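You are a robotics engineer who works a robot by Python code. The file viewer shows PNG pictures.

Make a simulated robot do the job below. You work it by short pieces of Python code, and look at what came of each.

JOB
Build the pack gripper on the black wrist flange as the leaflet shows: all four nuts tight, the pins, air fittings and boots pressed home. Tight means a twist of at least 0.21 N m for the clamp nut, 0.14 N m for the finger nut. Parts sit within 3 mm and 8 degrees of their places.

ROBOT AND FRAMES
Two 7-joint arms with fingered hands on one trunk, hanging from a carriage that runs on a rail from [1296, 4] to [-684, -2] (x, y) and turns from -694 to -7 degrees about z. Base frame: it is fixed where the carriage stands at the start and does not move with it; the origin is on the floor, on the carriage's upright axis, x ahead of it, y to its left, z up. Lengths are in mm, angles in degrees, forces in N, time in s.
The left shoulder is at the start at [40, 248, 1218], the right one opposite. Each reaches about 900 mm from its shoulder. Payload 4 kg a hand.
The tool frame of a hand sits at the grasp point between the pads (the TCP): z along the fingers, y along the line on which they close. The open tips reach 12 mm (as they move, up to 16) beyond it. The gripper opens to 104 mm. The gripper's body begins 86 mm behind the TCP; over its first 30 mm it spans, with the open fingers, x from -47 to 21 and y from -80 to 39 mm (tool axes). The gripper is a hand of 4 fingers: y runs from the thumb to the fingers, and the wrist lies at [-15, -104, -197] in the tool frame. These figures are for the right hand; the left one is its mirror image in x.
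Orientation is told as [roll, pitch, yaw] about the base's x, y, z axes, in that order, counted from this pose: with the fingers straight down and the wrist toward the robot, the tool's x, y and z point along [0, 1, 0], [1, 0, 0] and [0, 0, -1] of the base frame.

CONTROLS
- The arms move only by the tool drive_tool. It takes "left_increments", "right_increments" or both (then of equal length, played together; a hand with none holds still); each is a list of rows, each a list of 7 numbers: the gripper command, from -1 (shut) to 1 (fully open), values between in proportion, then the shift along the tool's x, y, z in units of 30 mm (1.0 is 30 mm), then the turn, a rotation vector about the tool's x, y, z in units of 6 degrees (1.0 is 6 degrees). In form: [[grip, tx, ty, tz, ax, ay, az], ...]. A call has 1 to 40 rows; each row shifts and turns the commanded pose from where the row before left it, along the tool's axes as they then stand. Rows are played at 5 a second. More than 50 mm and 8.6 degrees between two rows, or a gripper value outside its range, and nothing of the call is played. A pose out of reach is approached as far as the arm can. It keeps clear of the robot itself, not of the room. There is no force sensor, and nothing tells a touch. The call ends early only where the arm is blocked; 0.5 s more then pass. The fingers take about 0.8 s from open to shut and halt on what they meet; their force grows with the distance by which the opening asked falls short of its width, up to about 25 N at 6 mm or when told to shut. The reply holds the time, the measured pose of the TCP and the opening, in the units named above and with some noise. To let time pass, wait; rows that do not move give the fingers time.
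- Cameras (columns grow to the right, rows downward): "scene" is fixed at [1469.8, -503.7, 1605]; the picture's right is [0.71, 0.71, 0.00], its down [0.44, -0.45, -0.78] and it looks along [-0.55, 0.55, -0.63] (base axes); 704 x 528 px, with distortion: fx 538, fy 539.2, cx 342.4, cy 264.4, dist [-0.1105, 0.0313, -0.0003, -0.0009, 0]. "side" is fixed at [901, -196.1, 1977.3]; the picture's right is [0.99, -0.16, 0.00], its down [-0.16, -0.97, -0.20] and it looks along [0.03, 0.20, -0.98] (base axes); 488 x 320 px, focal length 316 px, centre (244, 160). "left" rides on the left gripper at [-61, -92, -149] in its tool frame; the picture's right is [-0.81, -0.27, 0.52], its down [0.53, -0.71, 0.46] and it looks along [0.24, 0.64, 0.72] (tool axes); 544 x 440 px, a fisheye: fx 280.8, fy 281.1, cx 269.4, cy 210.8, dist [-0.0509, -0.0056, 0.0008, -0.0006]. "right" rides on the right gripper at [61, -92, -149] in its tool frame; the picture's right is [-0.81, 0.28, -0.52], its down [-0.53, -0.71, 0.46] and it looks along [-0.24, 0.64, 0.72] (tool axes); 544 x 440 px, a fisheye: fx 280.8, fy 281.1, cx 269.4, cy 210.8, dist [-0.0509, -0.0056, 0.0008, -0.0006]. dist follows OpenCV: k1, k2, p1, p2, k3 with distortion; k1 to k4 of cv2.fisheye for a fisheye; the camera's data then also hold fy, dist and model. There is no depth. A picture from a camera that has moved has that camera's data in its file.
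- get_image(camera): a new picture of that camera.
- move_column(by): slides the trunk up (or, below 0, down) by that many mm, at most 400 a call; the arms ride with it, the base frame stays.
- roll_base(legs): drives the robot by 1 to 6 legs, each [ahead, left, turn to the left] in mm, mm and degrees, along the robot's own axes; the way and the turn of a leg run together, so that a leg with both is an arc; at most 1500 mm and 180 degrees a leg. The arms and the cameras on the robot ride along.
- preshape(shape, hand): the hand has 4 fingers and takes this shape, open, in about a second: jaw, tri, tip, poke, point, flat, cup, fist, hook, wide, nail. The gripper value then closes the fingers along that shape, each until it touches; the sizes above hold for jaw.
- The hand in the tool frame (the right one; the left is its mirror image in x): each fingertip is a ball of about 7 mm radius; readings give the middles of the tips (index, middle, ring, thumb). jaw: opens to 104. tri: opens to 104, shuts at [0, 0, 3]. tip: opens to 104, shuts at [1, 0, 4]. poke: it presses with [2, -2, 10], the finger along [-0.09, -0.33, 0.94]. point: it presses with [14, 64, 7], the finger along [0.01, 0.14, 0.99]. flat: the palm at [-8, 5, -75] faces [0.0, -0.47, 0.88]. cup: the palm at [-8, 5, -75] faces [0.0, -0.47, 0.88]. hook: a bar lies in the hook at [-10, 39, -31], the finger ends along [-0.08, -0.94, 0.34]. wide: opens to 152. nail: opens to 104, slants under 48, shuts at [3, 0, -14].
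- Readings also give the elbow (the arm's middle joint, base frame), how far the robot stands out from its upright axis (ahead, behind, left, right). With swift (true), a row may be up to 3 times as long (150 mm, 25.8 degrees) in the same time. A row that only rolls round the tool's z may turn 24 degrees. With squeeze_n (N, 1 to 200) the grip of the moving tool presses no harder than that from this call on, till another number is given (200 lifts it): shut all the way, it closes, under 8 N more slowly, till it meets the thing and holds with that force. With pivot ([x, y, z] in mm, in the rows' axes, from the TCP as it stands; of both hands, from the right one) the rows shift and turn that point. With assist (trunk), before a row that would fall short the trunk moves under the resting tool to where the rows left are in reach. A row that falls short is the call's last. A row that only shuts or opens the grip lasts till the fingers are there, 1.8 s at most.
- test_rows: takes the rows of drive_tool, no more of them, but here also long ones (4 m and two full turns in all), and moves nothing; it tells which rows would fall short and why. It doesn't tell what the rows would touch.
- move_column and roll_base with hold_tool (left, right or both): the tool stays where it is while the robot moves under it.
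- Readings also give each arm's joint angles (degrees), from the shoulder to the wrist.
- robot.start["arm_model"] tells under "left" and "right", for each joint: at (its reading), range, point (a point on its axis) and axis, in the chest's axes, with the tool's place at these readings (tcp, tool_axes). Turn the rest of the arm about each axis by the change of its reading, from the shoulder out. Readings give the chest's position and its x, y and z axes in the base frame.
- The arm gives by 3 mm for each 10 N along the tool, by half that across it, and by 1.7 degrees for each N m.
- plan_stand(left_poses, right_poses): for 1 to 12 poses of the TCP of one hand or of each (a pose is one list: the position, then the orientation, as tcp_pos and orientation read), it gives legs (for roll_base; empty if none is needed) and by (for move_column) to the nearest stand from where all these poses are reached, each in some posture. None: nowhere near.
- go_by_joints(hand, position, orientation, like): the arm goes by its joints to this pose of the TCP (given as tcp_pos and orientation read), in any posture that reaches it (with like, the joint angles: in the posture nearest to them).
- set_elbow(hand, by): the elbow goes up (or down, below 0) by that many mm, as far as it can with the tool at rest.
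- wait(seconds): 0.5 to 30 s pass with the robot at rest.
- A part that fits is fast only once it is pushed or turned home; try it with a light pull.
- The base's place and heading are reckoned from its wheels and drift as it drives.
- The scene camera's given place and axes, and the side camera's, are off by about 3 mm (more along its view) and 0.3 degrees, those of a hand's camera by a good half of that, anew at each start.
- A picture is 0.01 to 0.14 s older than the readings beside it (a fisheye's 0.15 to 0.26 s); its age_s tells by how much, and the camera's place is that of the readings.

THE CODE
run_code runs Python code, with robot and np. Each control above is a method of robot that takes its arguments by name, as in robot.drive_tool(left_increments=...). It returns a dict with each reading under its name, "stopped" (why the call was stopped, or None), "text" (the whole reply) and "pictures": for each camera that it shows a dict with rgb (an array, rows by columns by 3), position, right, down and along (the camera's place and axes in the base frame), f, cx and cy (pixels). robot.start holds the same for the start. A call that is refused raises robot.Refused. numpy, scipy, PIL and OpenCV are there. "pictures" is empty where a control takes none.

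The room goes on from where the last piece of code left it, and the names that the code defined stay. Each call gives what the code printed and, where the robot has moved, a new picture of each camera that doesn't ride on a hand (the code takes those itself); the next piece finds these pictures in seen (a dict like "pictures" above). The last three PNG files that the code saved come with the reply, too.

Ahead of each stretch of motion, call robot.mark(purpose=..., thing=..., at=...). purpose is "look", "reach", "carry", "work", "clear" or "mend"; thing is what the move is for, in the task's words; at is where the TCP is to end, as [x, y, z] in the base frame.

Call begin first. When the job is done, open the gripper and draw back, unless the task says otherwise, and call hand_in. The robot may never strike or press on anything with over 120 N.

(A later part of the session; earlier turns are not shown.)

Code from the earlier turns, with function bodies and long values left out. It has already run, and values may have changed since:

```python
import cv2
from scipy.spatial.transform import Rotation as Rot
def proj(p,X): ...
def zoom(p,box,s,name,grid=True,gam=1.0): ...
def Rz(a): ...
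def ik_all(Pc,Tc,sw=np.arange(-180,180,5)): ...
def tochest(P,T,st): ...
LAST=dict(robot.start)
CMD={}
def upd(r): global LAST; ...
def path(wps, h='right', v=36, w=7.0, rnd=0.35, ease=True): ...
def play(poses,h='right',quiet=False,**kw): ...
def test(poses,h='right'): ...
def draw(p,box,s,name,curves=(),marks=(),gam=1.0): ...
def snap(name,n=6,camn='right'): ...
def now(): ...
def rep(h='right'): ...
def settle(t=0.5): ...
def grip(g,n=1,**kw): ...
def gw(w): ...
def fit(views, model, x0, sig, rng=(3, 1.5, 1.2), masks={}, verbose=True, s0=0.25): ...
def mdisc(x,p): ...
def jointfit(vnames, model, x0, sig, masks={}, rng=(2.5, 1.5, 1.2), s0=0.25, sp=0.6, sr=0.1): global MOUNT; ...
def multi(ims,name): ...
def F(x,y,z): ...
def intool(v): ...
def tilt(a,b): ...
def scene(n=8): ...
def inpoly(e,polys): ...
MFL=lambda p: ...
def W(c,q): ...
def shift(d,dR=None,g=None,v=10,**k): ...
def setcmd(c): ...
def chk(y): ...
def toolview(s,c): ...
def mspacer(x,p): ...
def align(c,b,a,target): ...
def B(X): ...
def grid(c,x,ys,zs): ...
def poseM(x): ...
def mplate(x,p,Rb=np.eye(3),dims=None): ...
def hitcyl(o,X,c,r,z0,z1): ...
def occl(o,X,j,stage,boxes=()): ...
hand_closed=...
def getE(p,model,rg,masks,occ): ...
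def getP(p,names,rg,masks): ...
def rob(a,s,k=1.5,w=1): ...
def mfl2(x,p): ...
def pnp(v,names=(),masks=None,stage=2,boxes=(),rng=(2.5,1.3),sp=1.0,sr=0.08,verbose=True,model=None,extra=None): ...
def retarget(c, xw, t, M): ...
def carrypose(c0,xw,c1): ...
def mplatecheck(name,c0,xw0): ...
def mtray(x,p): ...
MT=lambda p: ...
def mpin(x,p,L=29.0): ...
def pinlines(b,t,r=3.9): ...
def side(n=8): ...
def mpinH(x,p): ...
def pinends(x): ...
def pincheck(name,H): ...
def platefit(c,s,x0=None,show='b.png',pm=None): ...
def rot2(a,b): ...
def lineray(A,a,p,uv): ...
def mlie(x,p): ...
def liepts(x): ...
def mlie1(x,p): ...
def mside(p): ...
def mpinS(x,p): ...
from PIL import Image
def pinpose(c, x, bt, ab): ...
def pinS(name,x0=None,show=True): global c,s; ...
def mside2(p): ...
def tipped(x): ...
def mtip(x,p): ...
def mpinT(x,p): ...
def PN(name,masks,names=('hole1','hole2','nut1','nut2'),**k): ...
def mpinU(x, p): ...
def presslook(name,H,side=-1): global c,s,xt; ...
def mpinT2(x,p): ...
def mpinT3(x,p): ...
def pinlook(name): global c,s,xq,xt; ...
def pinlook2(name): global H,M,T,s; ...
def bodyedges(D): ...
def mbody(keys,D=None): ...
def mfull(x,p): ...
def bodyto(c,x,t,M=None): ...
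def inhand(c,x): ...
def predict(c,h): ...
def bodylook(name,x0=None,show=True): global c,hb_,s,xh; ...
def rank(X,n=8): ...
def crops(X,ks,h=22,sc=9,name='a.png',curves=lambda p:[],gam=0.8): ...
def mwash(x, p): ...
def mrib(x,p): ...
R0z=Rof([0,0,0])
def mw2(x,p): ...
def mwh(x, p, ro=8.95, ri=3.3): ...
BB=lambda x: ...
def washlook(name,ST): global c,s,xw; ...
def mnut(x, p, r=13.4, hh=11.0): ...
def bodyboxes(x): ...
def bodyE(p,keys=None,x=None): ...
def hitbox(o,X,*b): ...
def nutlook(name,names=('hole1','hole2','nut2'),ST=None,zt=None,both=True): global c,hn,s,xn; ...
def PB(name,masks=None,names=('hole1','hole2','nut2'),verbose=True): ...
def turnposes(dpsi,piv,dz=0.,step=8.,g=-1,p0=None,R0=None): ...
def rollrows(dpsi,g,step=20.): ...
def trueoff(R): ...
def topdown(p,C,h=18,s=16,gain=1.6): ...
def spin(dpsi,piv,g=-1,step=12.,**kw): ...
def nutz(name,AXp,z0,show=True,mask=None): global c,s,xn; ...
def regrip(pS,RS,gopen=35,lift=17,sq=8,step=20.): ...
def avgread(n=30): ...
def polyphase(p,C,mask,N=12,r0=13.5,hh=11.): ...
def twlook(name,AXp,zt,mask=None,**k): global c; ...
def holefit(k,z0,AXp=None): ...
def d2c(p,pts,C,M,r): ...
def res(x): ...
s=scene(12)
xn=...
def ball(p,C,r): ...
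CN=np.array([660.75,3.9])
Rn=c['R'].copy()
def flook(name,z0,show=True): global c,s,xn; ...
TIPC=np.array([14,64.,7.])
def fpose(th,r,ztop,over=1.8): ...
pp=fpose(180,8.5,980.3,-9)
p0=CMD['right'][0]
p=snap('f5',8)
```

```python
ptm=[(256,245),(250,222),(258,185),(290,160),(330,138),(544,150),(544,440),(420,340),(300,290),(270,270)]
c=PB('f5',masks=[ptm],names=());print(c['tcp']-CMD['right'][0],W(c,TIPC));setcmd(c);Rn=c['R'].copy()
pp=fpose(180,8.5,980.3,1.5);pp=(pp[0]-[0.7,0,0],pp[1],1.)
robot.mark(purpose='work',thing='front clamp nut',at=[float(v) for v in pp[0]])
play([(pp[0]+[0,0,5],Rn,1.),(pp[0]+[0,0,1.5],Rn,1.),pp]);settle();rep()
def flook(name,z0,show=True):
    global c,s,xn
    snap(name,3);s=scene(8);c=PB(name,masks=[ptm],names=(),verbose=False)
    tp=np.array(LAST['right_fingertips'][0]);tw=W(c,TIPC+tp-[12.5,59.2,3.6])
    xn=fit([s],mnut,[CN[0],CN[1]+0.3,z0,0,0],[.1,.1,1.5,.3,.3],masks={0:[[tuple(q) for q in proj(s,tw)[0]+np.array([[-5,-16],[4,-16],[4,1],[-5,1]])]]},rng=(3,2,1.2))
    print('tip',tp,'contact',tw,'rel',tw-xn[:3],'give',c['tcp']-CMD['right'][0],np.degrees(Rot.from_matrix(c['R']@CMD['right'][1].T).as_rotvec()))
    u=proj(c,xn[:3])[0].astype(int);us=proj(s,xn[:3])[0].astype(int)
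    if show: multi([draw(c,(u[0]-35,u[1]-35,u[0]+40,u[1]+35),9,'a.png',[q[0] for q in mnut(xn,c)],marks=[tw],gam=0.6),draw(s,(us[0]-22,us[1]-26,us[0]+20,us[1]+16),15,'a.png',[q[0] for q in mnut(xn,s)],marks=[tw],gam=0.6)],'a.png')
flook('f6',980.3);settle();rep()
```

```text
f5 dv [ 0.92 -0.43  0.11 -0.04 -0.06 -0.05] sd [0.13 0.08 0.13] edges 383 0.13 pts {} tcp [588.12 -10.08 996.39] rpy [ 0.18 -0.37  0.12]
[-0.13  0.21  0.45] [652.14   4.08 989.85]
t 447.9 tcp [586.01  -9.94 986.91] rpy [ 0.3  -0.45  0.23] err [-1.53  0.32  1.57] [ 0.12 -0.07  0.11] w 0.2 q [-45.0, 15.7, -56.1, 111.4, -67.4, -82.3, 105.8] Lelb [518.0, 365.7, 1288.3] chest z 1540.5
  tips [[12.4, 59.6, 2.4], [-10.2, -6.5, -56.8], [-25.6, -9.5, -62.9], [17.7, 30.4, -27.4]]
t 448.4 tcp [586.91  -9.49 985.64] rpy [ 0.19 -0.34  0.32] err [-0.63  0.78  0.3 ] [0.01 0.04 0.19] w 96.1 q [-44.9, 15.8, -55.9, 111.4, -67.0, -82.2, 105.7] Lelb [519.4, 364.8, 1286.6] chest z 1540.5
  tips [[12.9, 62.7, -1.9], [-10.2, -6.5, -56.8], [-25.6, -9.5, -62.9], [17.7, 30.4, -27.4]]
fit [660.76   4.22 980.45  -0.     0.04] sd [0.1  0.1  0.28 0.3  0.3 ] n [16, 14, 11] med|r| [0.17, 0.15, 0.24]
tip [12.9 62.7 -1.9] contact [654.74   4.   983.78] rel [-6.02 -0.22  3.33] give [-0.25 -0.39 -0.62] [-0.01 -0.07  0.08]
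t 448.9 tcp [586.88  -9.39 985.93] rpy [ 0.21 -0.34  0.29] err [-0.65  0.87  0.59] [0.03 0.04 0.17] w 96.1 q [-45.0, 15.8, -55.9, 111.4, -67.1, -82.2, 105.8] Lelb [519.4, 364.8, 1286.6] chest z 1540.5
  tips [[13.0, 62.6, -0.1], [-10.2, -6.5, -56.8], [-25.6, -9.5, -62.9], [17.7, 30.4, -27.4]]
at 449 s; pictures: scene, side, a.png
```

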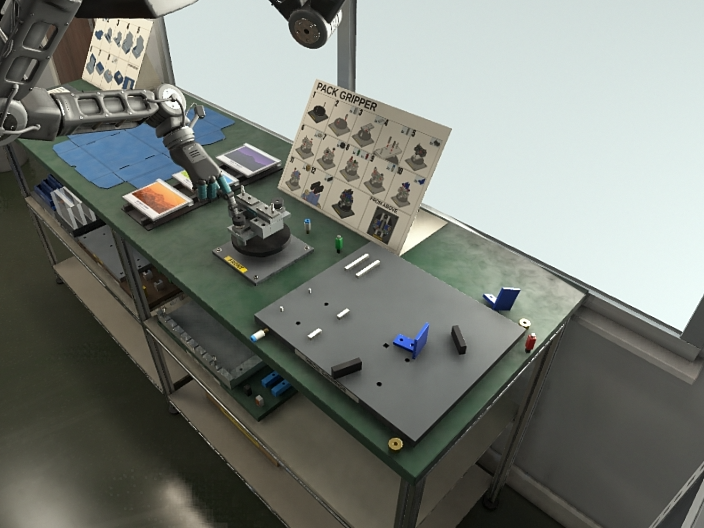

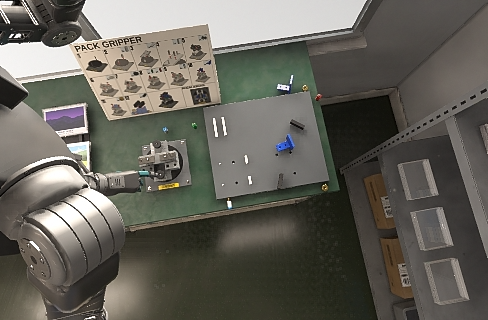

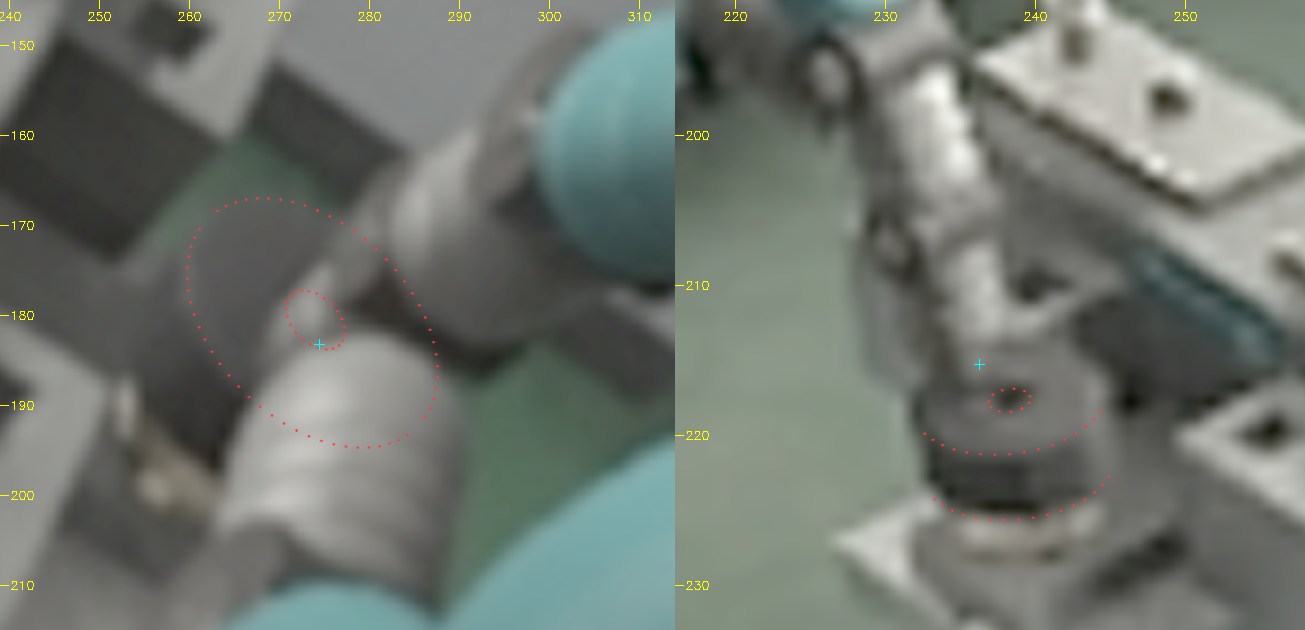

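```python
for i in range(5):
    settle();p,R=now();print(LAST['clock'],p-CMD['right'][0],np.degrees(Rot.from_matrix(R@CMD['right'][1].T).as_rotvec()),LAST['right_grip_width'],LAST['right_fingertips'][0],LAST['right_fingertips'][3])
flook('f7',980.3)
```

```text
449.4 [-0.57  0.72  0.76] [ 0.03 -0.01  0.12] 0.0 [13.6, 63.4, -0.1] [17.7, 30.4, -27.4]
449.9 [-0.69  0.83  0.48] [0.02 0.05 0.15] 96.2 [14.4, 63.1, -1.6] [17.7, 30.4, -27.4]
450.4 [-0.6   0.96  0.57] [0.03 0.05 0.15] 96.2 [14.0, 63.3, -0.3] [17.7, 30.4, -27.4]
450.9 [-0.59  0.85  0.47] [0.03 0.05 0.16] 96.2 [13.9, 63.0, -1.8] [17.7, 30.4, -27.4]
451.4 [-0.69  0.85  0.48] [0.02 0.05 0.16] 96.2 [13.9, 63.0, -1.8] [17.7, 30.4, -27.4]
fit [660.76   4.22 980.42  -0.     0.04] sd [0.1  0.1  0.28 0.3  0.3 ] n [16, 14, 11] med|r| [0.16, 0.15, 0.24]
tip [13.9 63.  -1.8] contact [655.11   5.16 983.94] rel [-5.65  0.94  3.52] give [-0.18 -0.2  -0.31] [ 0.   -0.01  0.06]
at 451 s; pictures: scene, side, a.png
```

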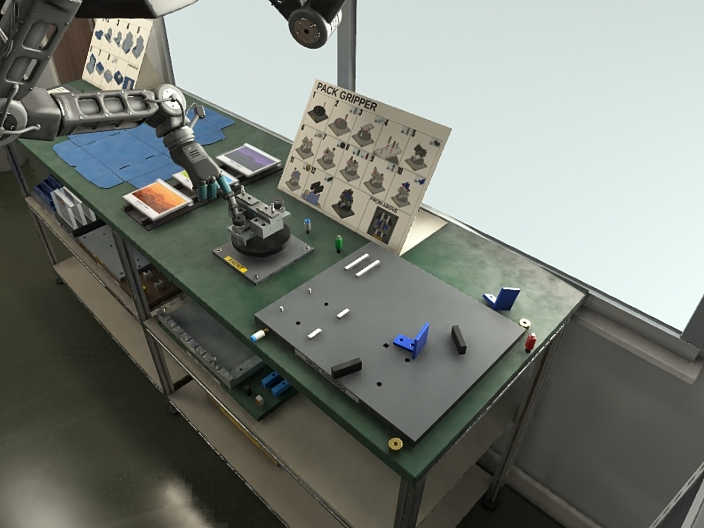

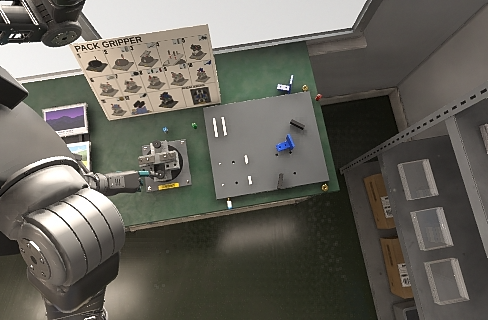

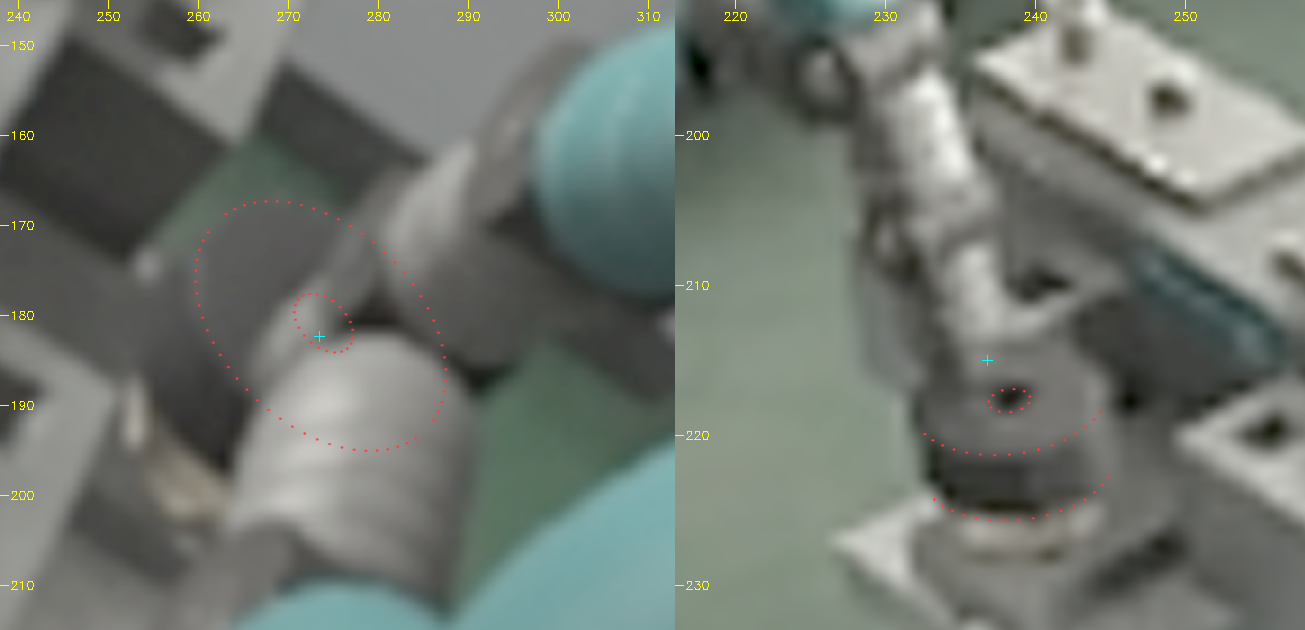

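```python
grip(-1,2,squeeze_n=4)
def watch(n=4):
    for i in range(n):
        settle();p,R=now();print(LAST['clock'],p-CMD['right'][0],np.degrees(Rot.from_matrix(R@CMD['right'][1].T).as_rotvec()),LAST['right_grip_width'],LAST['right_fingertips'][0],LAST['right_fingertips'][3])
watch(4);flook('f8',980.3)
```

```text
457.3 [-0.69  0.85  0.47] [0.03 0.05 0.16] 96.2 [13.9, 63.0, -1.8] [17.7, 30.4, -27.4]
457.9 [-0.69  0.85  0.47] [0.03 0.05 0.16] 96.2 [13.9, 63.0, -1.8] [17.7, 30.4, -27.4]
458.4 [-0.69  0.85  0.47] [0.03 0.05 0.16] 96.2 [13.9, 63.0, -1.8] [17.7, 30.4, -27.4]
458.9 [-0.69  0.85  0.47] [0.03 0.05 0.16] 96.2 [13.9, 63.0, -1.8] [17.7, 30.4, -27.4]
fit [660.76   4.22 980.43   0.     0.03] sd [0.1  0.1  0.28 0.3  0.3 ] n [15, 14, 11] med|r| [0.15, 0.16, 0.23]
tip [13.9 63.  -1.8] contact [655.09   5.14 983.93] rel [-5.68  0.92  3.5 ] give [-0.21 -0.21 -0.33] [ 0.01 -0.02  0.05]
at 459 s; pictures: scene, side, a.png
```

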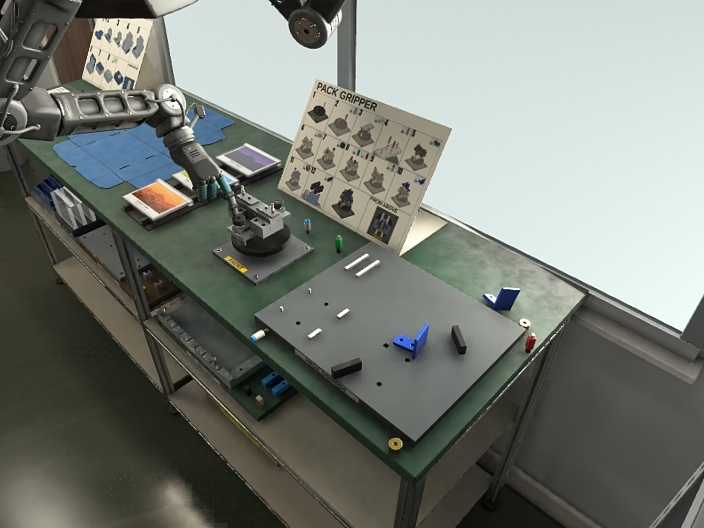

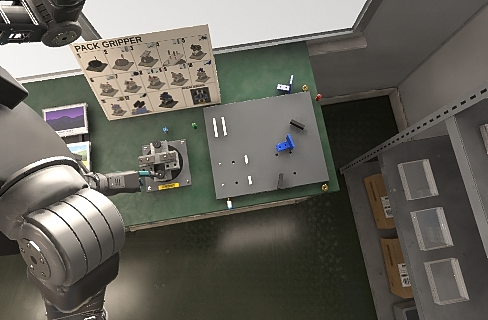

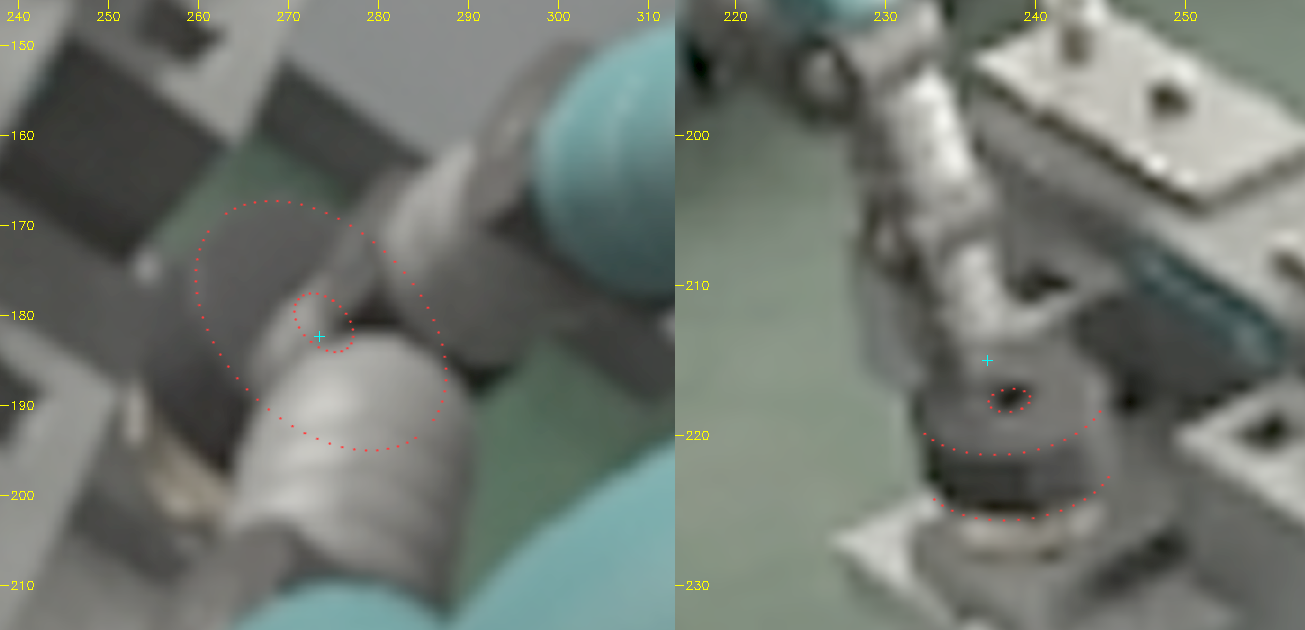

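```python
shift([-0.5,0,-1.5]);watch(4);flook('f9',980.3)
```

```text
460.0 [-2.    1.03  0.55] [ 0.11 -0.18  0.07] 0.0 [14.0, 63.5, -0.6] [17.7, 30.4, -27.4]
460.5 [-1.86  1.07  0.72] [ 0.13 -0.24  0.06] 0.0 [14.0, 63.5, -0.6] [17.7, 30.4, -27.4]
461.0 [-1.91  0.92  0.61] [ 0.12 -0.22  0.06] 0.0 [14.0, 63.5, -0.6] [17.7, 30.4, -27.4]
461.5 [-1.67  0.82  0.25] [ 0.07 -0.15  0.07] 96.0 [14.3, 63.4, -0.6] [17.7, 30.4, -27.4]
fit [660.76   4.22 980.37  -0.01   0.03] sd [0.1  0.1  0.28 0.3  0.3 ] n [16, 14, 9] med|r| [0.15, 0.14, 0.18]
tip [14.3 63.4 -0.6] contact [655.06   6.03 981.71] rel [-5.7   1.81  1.35] give [-0.17  0.37 -0.17] [ 0.08 -0.27 -0.04]
at 462 s; pictures: scene, side, a.png
```

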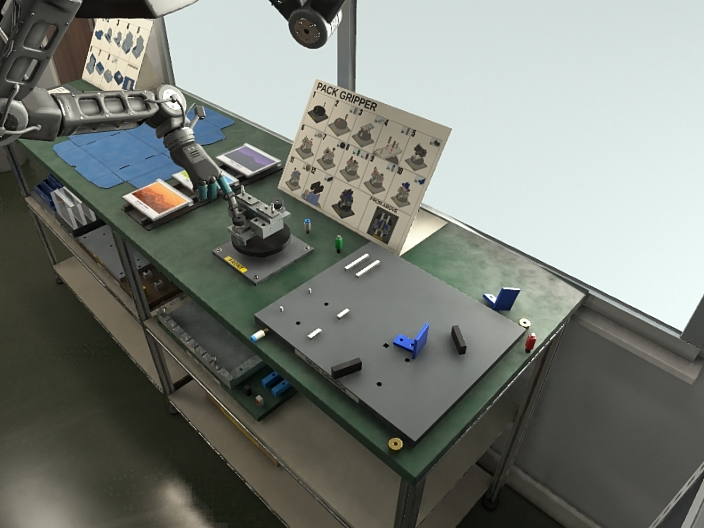

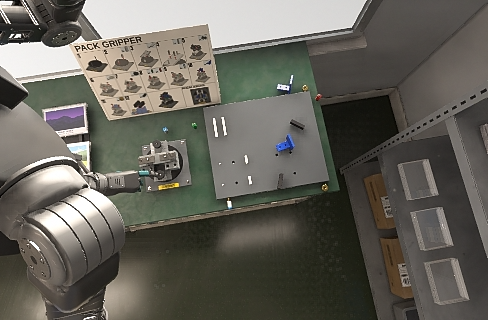

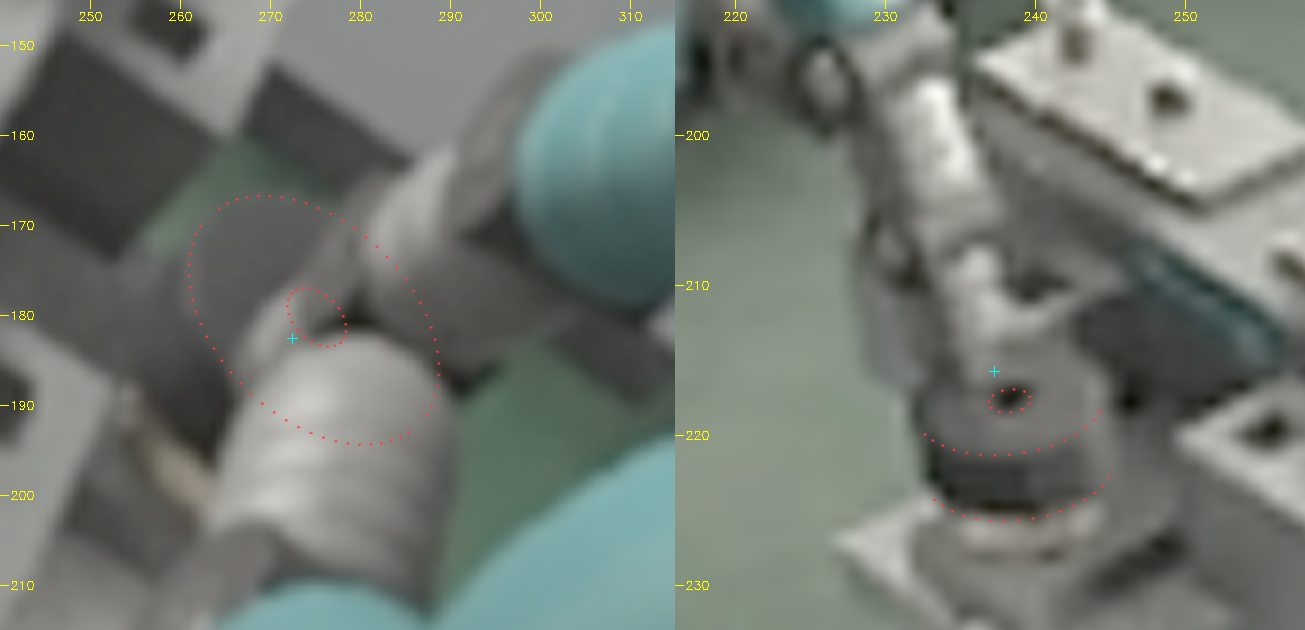

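```python
TIPC=np.array([14.1,64.2,4.0])
print('contact now',W(c,TIPC),'cmd',CMD['right'][0]+Rn@TIPC)
def circles(th0,turns,z0,r=8.3,over=1.3,step=30,blend=True):
    n=int(round(turns*360/step));ps=[]
    for i in range(1,n+1):
        th=th0-step*i;z=z0-step*i/360.
        q=fpose(th,r,z,over);ps.append((q[0]-[0.5,0,0],Rn,-1.))
    return ps
ps=circles(180,1.5,980.35,over=1.5)
print(ps[0][0]-CMD['right'][0])
robot.mark(purpose='work',thing='front clamp nut',at=[float(v) for v in ps[-1][0]])
play(ps);watch(1)
def flook(name,z0,show=True):
    global c,s,xn
    snap(name,3);s=scene(12);c=PB(name,masks=[ptm],names=(),verbose=False)
    tp=np.array(LAST['right_fingertips'][0]);tw=W(c,TIPC+tp-[14.1,63.4,-0.4])
    xn=fit([s],mnut,[CN[0],CN[1]+0.3,z0,0,0],[.1,.1,1.5,.3,.3],masks={0:[[tuple(q) for q in proj(s,tw)[0]+np.array([[-7,-16],[2,-16],[4,-3],[3,1],[-4,1]])]]},rng=(3,2,1.2))
    print('tip',tp,'contact',tw,'rel',tw-xn[:3],'give',c['tcp']-CMD['right'][0],np.degrees(Rot.from_matrix(c['R']@CMD['right'][1].T).as_rotvec()))
    u=proj(c,xn[:3])[0].astype(int);us=proj(s,[660.75,4.2,980])[0].astype(int)
    if show: multi([draw(c,(u[0]-35,u[1]-35,u[0]+40,u[1]+35),9,'a.png',[q[0] for q in mnut(xn,c)],marks=[tw],gam=0.6),draw(s,(us[0]-22,us[1]-24,us[0]+20,us[1]+18),15,'a.png',[q[0] for q in mnut(xn,s)],marks=[tw],gam=0.6)],'a.png')
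flook('f10',979.5)
```

```text
contact now [651.08   4.33 980.46] cmd [651.23   3.99 980.3 ]
[ 1.83  4.06 -1.53]
t 465.6 tcp [600.28  -8.31 984.93] rpy [ 0.69 -1.44  0.35] err [-4.08  2.04  4.04] [ 0.52 -1.06  0.24] w 0.0 q [-43.9, 16.6, -55.2, 111.8, -66.7, -81.8, 105.7] Lelb [520.6, 364.5, 1284.2] chest z 1541.0
  tips [[17.4, 59.6, 1.1], [-10.2, -6.5, -56.8], [-25.6, -9.5, -62.9], [17.7, 30.4, -27.4]]
466.1 [-2.87  2.54  2.58] [ 0.43 -0.97  0.38] 0.0 [16.9, 62.2, 0.1] [17.7, 30.4, -27.4]
fit [660.76   4.21 980.09  -0.01   0.02] sd [0.1  0.1  0.32 0.3  0.3 ] n [12, 14, 1] med|r| [0.17, 0.17, 0.09]
tip [16.9 62.2  0.1] contact [665.04   8.15 980.27] rel [4.28 3.94 0.18] give [-2.3   1.18  2.13] [ 0.4  -1.07  0.23]
at 466 s; pictures: scene, side, a.png
```

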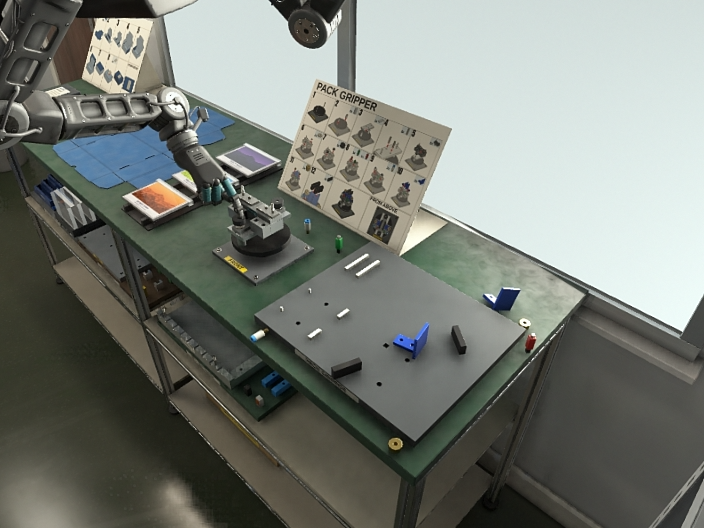

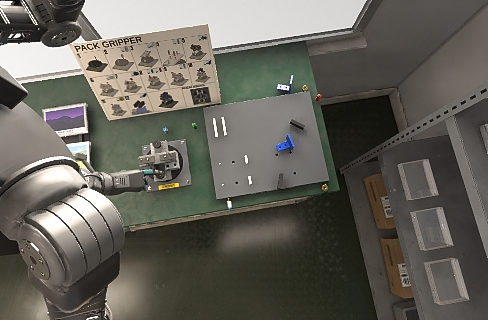

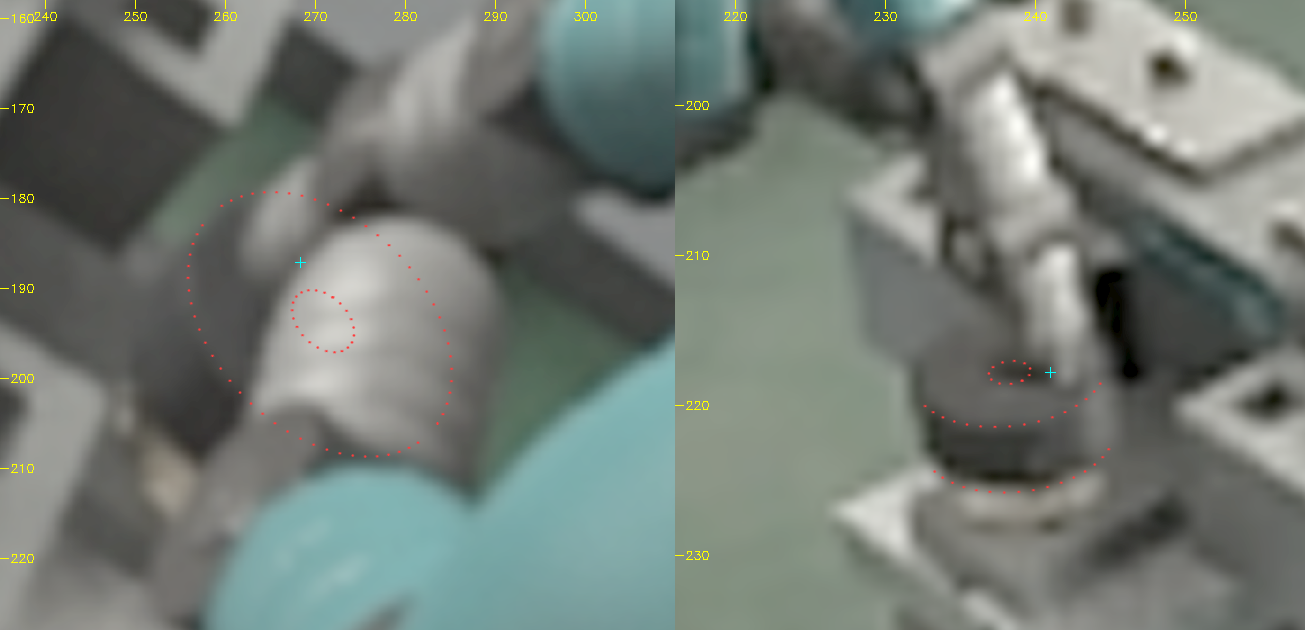

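```python
am=robot.start['arm_model']['right']
print([j['range'] for j in am['joints']] if 'joints' in am else am)
for psi in (-50,-40,0,90,180,200,225,250,270,291):
    R=Rz(psi)@R0z
    sols=ik_all(*tochest(np.array([660.7,3.9,988.]),R,(490.4,37.3,1540)))
    try: print(psi,len(sols),np.round(sols[0],0) if len(sols) else None)
    except Exception as e: print(psi,sols)
```

```text
{'at': [60.52, 16.19, -23.58, 97.57, 25.17, -112.16, 26.78], 'range': [[-66.0, 170.0], [-23.0, 147.0], [-147.0, 147.0], [2.0, 144.0], [-164.0, 164.0], [-115.0, 115.0], [-172.0, 172.0]], 'point': [[40.0, -176.5, 0.0], [40.0, -248.3, 0.0], [121.4, -275.4, -46.0], [328.1, -326.9, -130.5], [404.6, -286.9, -52.0], [508.1, -187.1, 138.9], [541.2, -187.1, 95.0]], 'axis': [[0.0, -1.0, 0.0], [-0.4922, 0.0, -0.8705], [0.836, -0.2789, -0.4726], [-0.0256, -0.8802, 0.474], [0.4333, 0.4175, 0.7987], [0.36, -0.8926, 0.2713], [0.6018, -0.0001, -0.7987]], 'slides': [False, False, False, False, False, False, False], 'tcp': [612.6, -172.2, -58.4], 'tool_axes': [[-0.0002, 1.0, -0.0002], [1.0, 0.0002, 0.0], [0.0, -0.0002, -1.0]]}
-50 44 [  70.  -11. -145.  109.   75.  -80. -139.  328. -172. -132.    2.    0.]
-40 46 [  68.  -11. -146.  111.   69.  -85. -144.  324. -171. -140.    1.    0.]
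0 57 [  47.   14. -135.  117.   18. -111.  169.  259. -304. -235.    3.    0.]
90 59 [  57.   39. -145.  126.  -30.  -57.   94.  247. -440. -162.    2.    0.]
180 62 [  75.   26. -145.  115.   89.  -20.  -69.  323. -376. -100.    2.    0.]
200 54 [  77.   18. -145.  112.  102.  -29.  -90.  340. -333.  -94.    2.    0.]
225 44 [  77.    9. -144.  109.  104.  -42. -105.  350. -282.  -95.    3.    0.]
250 38 [  77.    1. -144.  107.  100.  -53. -116.  350. -233.  -98.    3.    0.]
270 38 [  76.   -6. -145.  107.   95.  -60. -124.  346. -195. -100.    2.    0.]
291 38 [  73.   -9. -145.  108.   85.  -71. -132.  337. -180. -116.    2.    0.]
at 466 s; pictures: none, as the robot has not moved
```

```python
p0=CMD['right'][0].copy()
robot.mark(purpose='reach',thing='front clamp nut',at=[660.7,3.9,997.])
play([(p0+[0,0,6],Rn,-1.),(p0+[4,2,15],Rn,-1.),(p0+[7,4,18],Rn,-1.)],quiet=True)
upd(robot.preshape(shape='tip',hand='right'));CMD['right'][2]=1.0
# commanded pose is in true coordinates at psi=0; correct for the yaw-dependent offset
PSI0=220.
R1=Rz(PSI0)@R0z
off0=trueoff(R0z);off1=trueoff(R1);print(off0,off1)
tgt=np.array([CN[0],CN[1],999.])+off0-off1
Ra=Rz(40)@R0z
ps=path([(tgt,Ra,-1.)],v=14,w=8);ps=[(a,b,-1.) for a,b,_ in ps]
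CM=list(CMD['right']);CMD['right']=list(ps[-1]);ps2=rollrows(PSI0-40,-1.,step=21);CMD['right']=CM
test(ps+ps2)
play(ps+ps2,squeeze_n=8);settle();rep()
p=snap('g0',6);s=scene(12)
Image.fromarray(cv2.resize(p['rgb'],None,fx=2,fy=2,interpolation=cv2.INTER_CUBIC)).save('b.png')
c=PB('g0',masks=[hand_closed],names=())
```

```text
[ 1.1  -1.41  0.  ] [-2.23 -2.08  0.  ]
every row is in reach
right fingertips at the last pose, as now bent (base frame): [[618.0, -32.0, 996.0], [660.0, 15.0, 1046.0], [653.0, 30.0, 1054.0], [706.0, 41.0, 996.0]]
t 471.9 tcp [663.61   5.94 999.98] rpy [  -0.19    0.08 -139.92] err [-0.47  1.37  0.98] [0.2  0.06 0.08] w 30.3 q [57.1, 30.0, -118.9, 111.5, 82.8, -65.3, -100.1] Lelb [519.6, 364.8, 1285.1] chest z 1539.5
  tips [[1.7, -0.3, 2.9], [-8.5, -3.7, -47.5], [-25.0, -7.7, -55.7], [0.1, -45.9, 3.2]]
t 472.8 tcp [663.44   5.86 999.85] rpy [  -0.15    0.07 -139.98] err [-0.64  1.29  0.85] [0.16 0.04 0.02] w 8.1 q [57.1, 30.0, -118.9, 111.4, 82.8, -65.3, -100.0] Lelb [519.6, 364.8, 1285.1] chest z 1539.4
  tips [[1.7, -0.3, 2.9], [-8.5, -3.7, -47.5], [-25.0, -7.7, -55.7], [0.3, -27.3, 2.7]]
g0 dv [-2.09 -2.43 -2.   -0.1   0.11  0.09] sd [0.12 0.07 0.22] edges 298 0.24 pts {} tcp [661.35   3.43 997.84] rpy [  -0.15   -0.08 -139.9 ]
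at 473 s; pictures: scene, side, b.png
```

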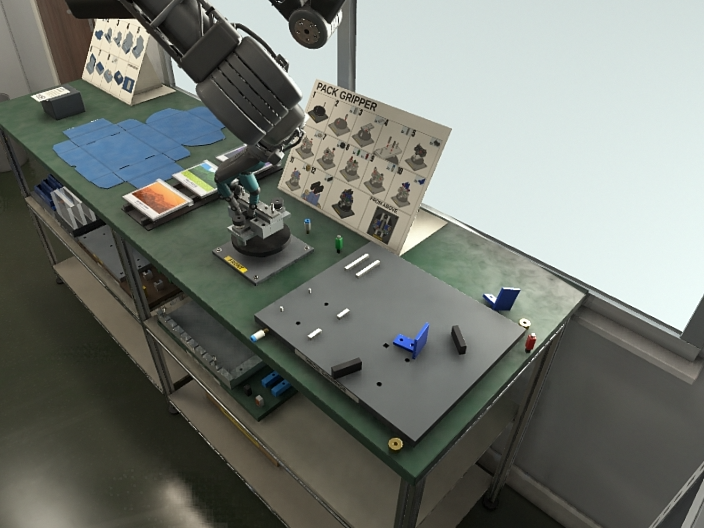

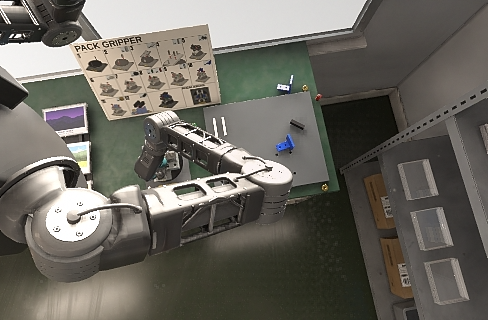

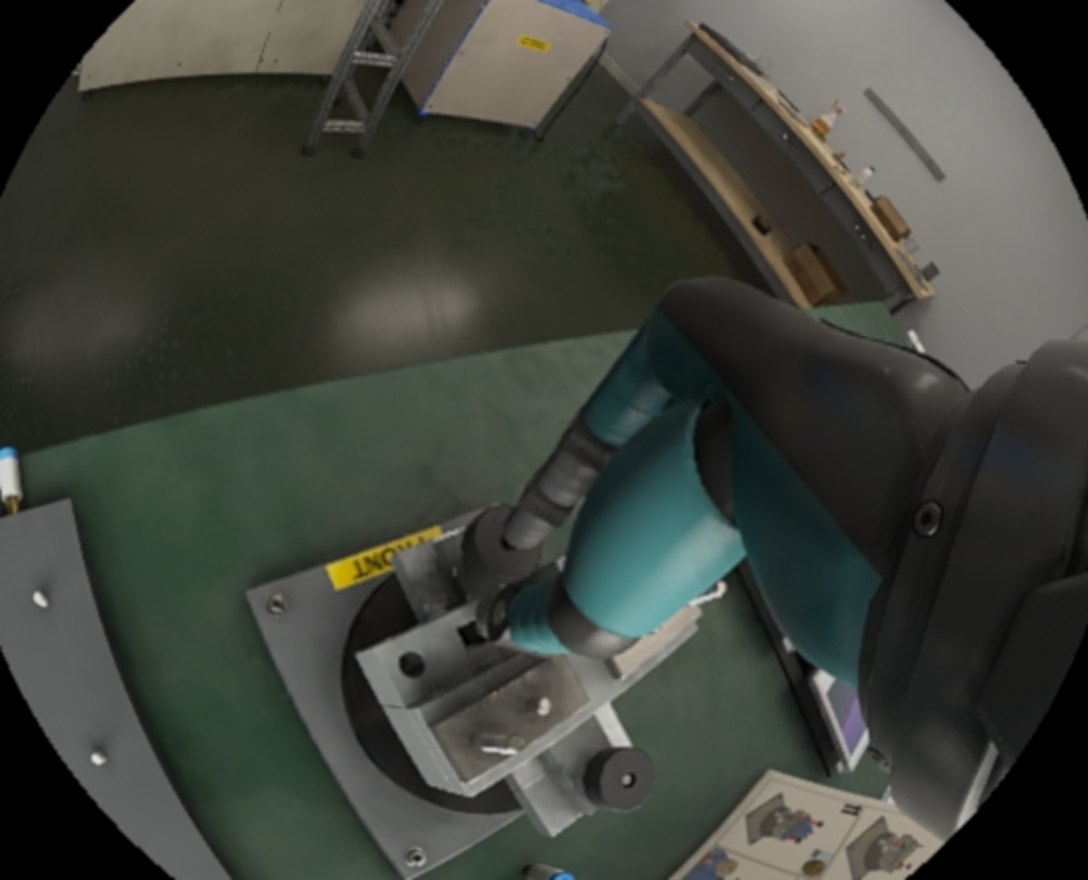

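```python
watch(3);rep()
p=snap('g1',6);s=scene(12)
c=PB('g1',masks=[hand_closed],names=())
Image.fromarray(cv2.resize(p['rgb'][160:440,100:400],None,fx=3.5,fy=3.5,interpolation=cv2.INTER_CUBIC)).save('b.png')
u=proj(s,np.array([660.5,4,980]))[0].astype(int)
zoom(s,(u[0]-50,u[1]-60,u[0]+70,u[1]+40),8,'c.png',gam=0.7)
```

```text
473.4 [-0.64  1.3   0.84] [0.17 0.04 0.01] 0.0 [1.6, 0.7, 2.4] [0.2, -13.2, 3.4]
473.9 [-0.64  1.3   0.84] [0.17 0.04 0.02] 0.0 [1.7, 3.3, 3.3] [0.3, -8.4, 3.3]
474.4 [-0.64  1.3   0.84] [0.17 0.04 0.01] 0.0 [1.7, 3.3, 3.3] [-1.6, -6.9, 3.0]
t 474.4 tcp [663.45   5.88 999.84] rpy [  -0.16    0.08 -139.99] err [-0.64  1.3   0.84] [0.17 0.04 0.01] w 0.0 q [57.1, 30.0, -118.9, 111.4, 82.8, -65.3, -100.0] Lelb [519.6, 364.8, 1285.1] chest z 1539.4
  tips [[1.7, 3.3, 3.3], [-9.3, -4.6, -50.8], [-25.0, -7.6, -60.2], [-1.6, -6.9, 3.0]]
g1 dv [-2.15 -2.41 -1.71 -0.11  0.09  0.09] sd [0.11 0.07 0.21] edges 302 0.22 pts {} tcp [661.29   3.47 998.14] rpy [  -0.13   -0.06 -139.89]
at 474 s; pictures: scene, side, b.png, c.png
```

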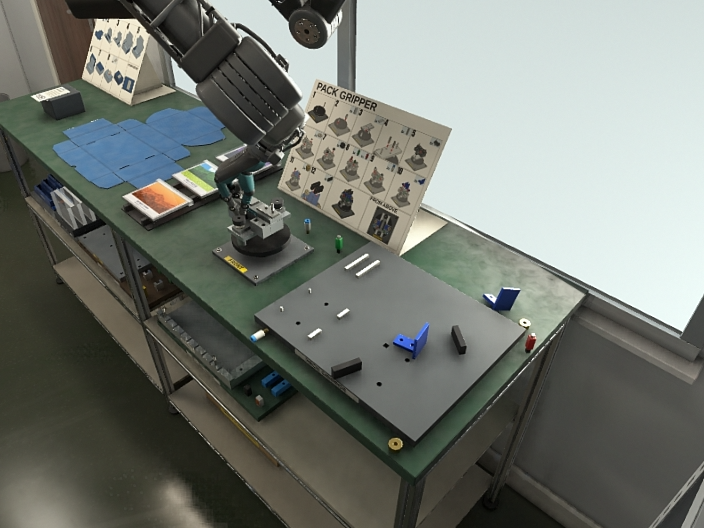

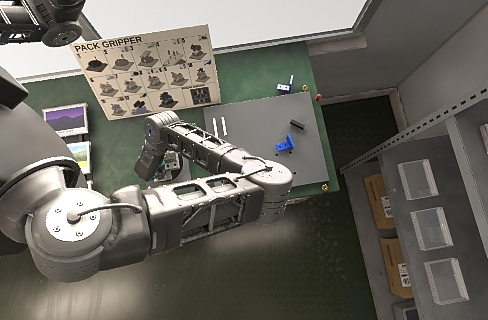

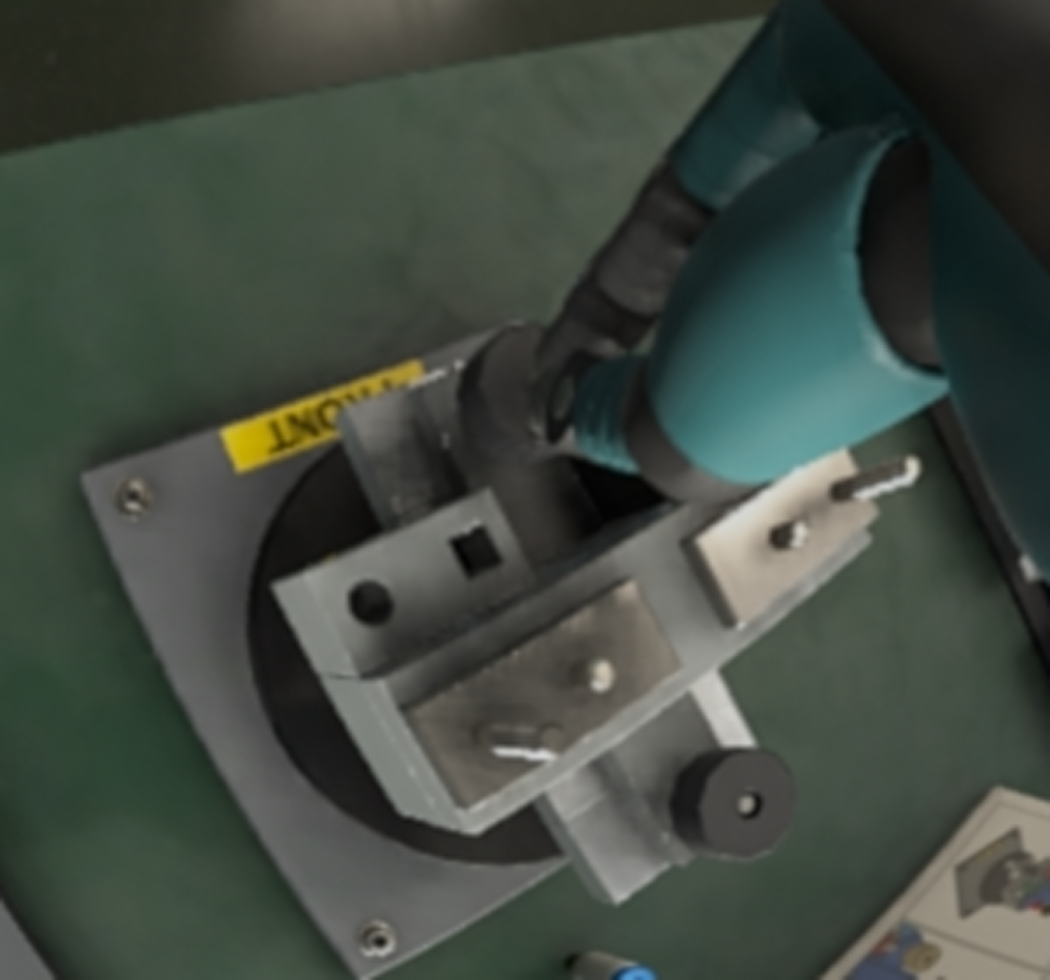

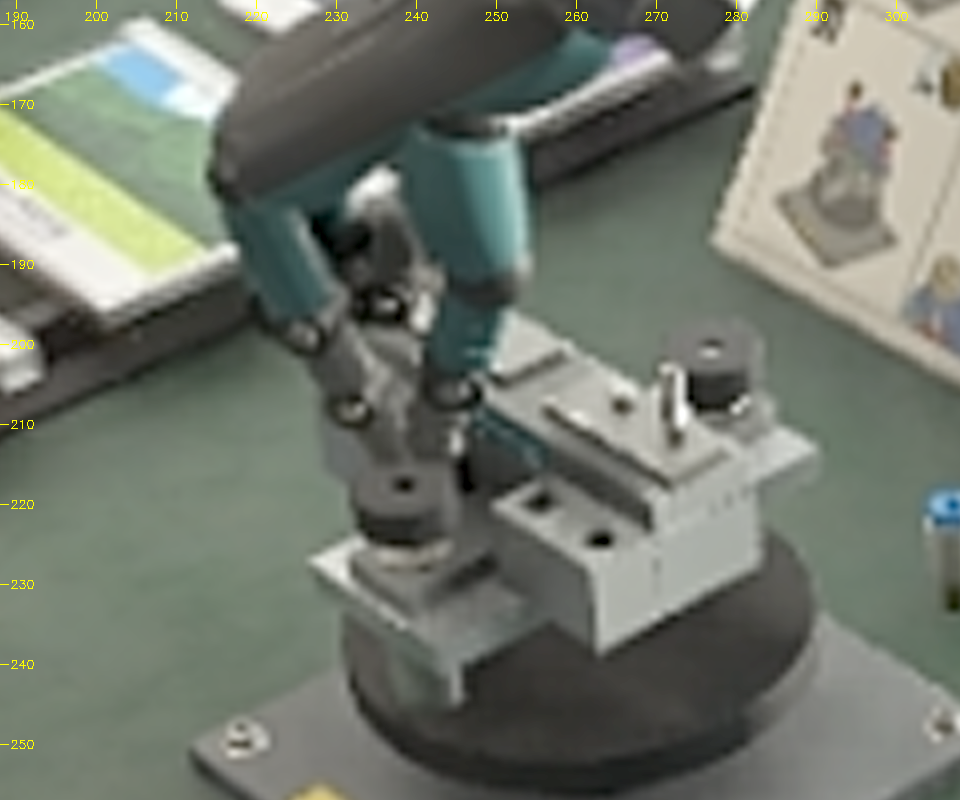

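```python
def nutsc(s,z0,mask=None):
    return fit([s],mnut,[CN[0],CN[1]+0.3,z0,0,0],[.1,.1,1.5,.3,.3],masks={0:[mask]} if mask else {},rng=(3,2,1.2))
xn=nutsc(s,980)
setcmd(c);Rn=Rz(220)@R0z
NT=np.array([0,-0.8,0]);pt=np.r_[CN,xn[2]+9-1.8]-Rn@NT
robot.mark(purpose='work',thing='front clamp nut',at=[float(v) for v in pt])
play([(pt+[0,0,6],Rn,-1.),(pt+[0,0,2],Rn,-1.),(pt,Rn,-1.)]);watch(2)
p=snap('g2',4);s=scene(12);c=PB('g2',masks=[hand_closed],names=(),verbose=False);print('give',c['tcp']-CMD['right'][0],'nut in tool',c['R'].T@(np.r_[CN,xn[2]]-c['tcp']))
u=proj(s,np.array([660.5,4,980]))[0].astype(int)
zoom(s,(u[0]-22,u[1]-24,u[0]+20,u[1]+18),15,'c.png',gam=0.6)
```

```text
fit [660.76   4.22 980.32   0.     0.03] sd [0.1  0.1  0.26 0.3  0.3 ] n [14, 14, 12] med|r| [0.13, 0.14, 0.11]
t 475.5 tcp [662.61   5.37 991.19] rpy [  -0.04    0.22 -140.03] err [2.47 1.99 3.67] [ 0.18 -0.14 -0.03] w 0.0 q [56.3, 29.5, -119.1, 110.3, 82.3, -64.8, -100.2] Lelb [519.6, 364.8, 1285.1] chest z 1539.6
  tips [[2.0, 0.4, 2.7], [-9.4, -3.3, -55.0], [-25.0, -4.8, -62.3], [-0.8, -9.6, 2.5]]
476.3 [2.46 1.93 3.7 ] [ 0.19 -0.17 -0.02] 0.0 [2.0, 0.4, 2.7] [0.1, -9.0, 2.7]
477.1 [2.45 1.93 3.61] [ 0.19 -0.17 -0.02] 0.0 [2.0, 0.4, 2.7] [0.1, -9.0, 2.7]
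give [-0.24 -0.    3.46] nut in tool [ 0.16 -0.97 10.66]
at 480 s; pictures: scene, side, c.png
```

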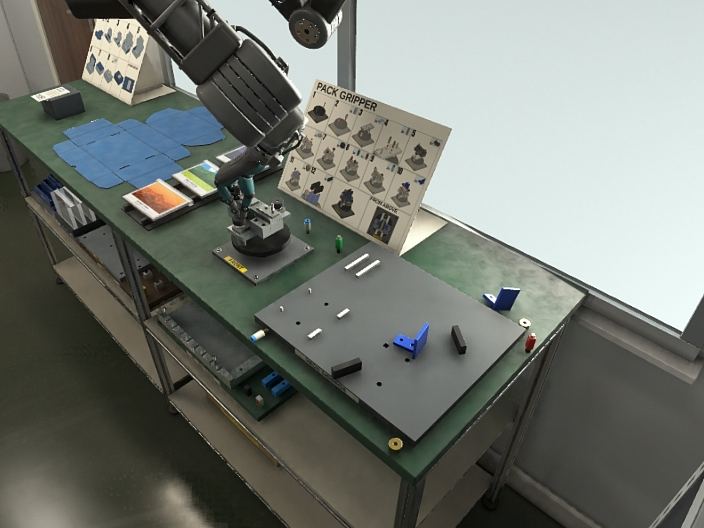

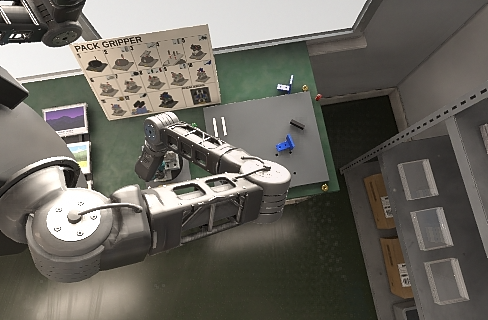

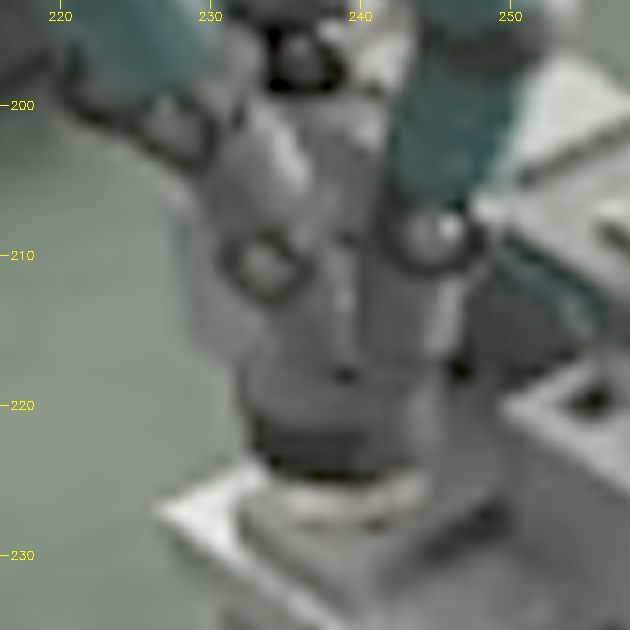

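```python
def spinz(dpsi,piv,dz,g=-1,step=16.,**kw):
    # clockwise stroke about the pivot, sinking by dz (<0) on the way
    p,R,_=CMD['right'];n=int(np.ceil(abs(dpsi)/step))+1;st=np.ones(n);st[0]=st[-1]=0.5;a=-dpsi*st/st.sum();zz=-dz*st/st.sum()
    r=upd(robot.drive_tool(right_increments=[[float(g),0,0,float(z/30),0,0,float(x/6)] for x,z in zip(a,zz)],pivot=[float(piv[0]),float(piv[1]),0.],**kw))
    if r['stopped']: print(r['text']);raise RuntimeError('stopped')
    pv=np.array([piv[0],piv[1],0.]);R1=R@Rz(-dpsi);CMD['right']=[p+R@pv-R1@pv+[0,0,dz],R1,g];return r
PIVT=np.array([-0.6,1.4])
robot.mark(purpose='work',thing='front clamp nut',at=[float(v) for v in CMD['right'][0]])
try:
    spinz(-260,PIVT,-1.2)
except robot.Refused as e:
    print('refused',e)
watch(1);rep()
def glook(name,z0):
    global c,s,xn
    snap(name,4);s=scene(12);c=PB(name,masks=[hand_closed],names=(),verbose=False)
    tw=W(c,[0,-3,9]);xn=nutsc(s,z0,[tuple(q) for q in proj(s,tw)[0]+np.array([[-9,-16],[9,-16],[6,0],[3,1.5],[-3,1.5],[-6,0]])])
    print('give',c['tcp']-CMD['right'][0],'nut in tool',c['R'].T@(np.r_[CN,xn[2]]-c['tcp']),'tips',LAST['right_fingertips'][0],LAST['right_fingertips'][3])
    u=proj(c,xn[:3])[0].astype(int);us=proj(s,[660.75,4.2,980])[0].astype(int)
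    multi([draw(c,(u[0]-37,u[1]-35,u[0]+38,u[1]+35),9,'a.png',[q[0] for q in mnut(xn,c)],gam=0.6),draw(s,(us[0]-22,us[1]-24,us[0]+20,us[1]+18),15,'a.png',[q[0] for q in mnut(xn,s)],gam=0.6)],'a.png')
glook('g3',979.8)
```

```text
485.2 [-0.42  2.45  1.29] [-0.08  0.24 -0.01] 0.0 [4.3, -9.8, -1.1] [-8.5, -4.6, 0.8]
t 485.2 tcp [657.58   6.75 987.62] rpy [ -0.21   0.13 -40.01] err [-0.42  2.45  1.29] [-0.08  0.24 -0.01] w 0.0 q [-39.7, 0.8, -43.0, 110.1, -57.8, -98.0, 119.0] Lelb [516.9, 366.2, 1286.7] chest z 1541.2
  tips [[4.3, -9.8, -1.1], [-8.8, -2.3, -59.0], [-24.5, -4.2, -64.8], [-8.5, -4.6, 0.8]]
fit [660.76   4.21 979.69  -0.01   0.02] sd [0.1  0.1  0.32 0.3  0.3 ] n [11, 14, 0] med|r| [0.08, 0.2, None]
give [-0.07 -0.07  0.79] nut in tool [1.61 2.4  7.41] tips [4.3, -9.8, -1.1] [-8.5, -4.6, 0.8]
at 489 s; pictures: scene, side, a.png
```

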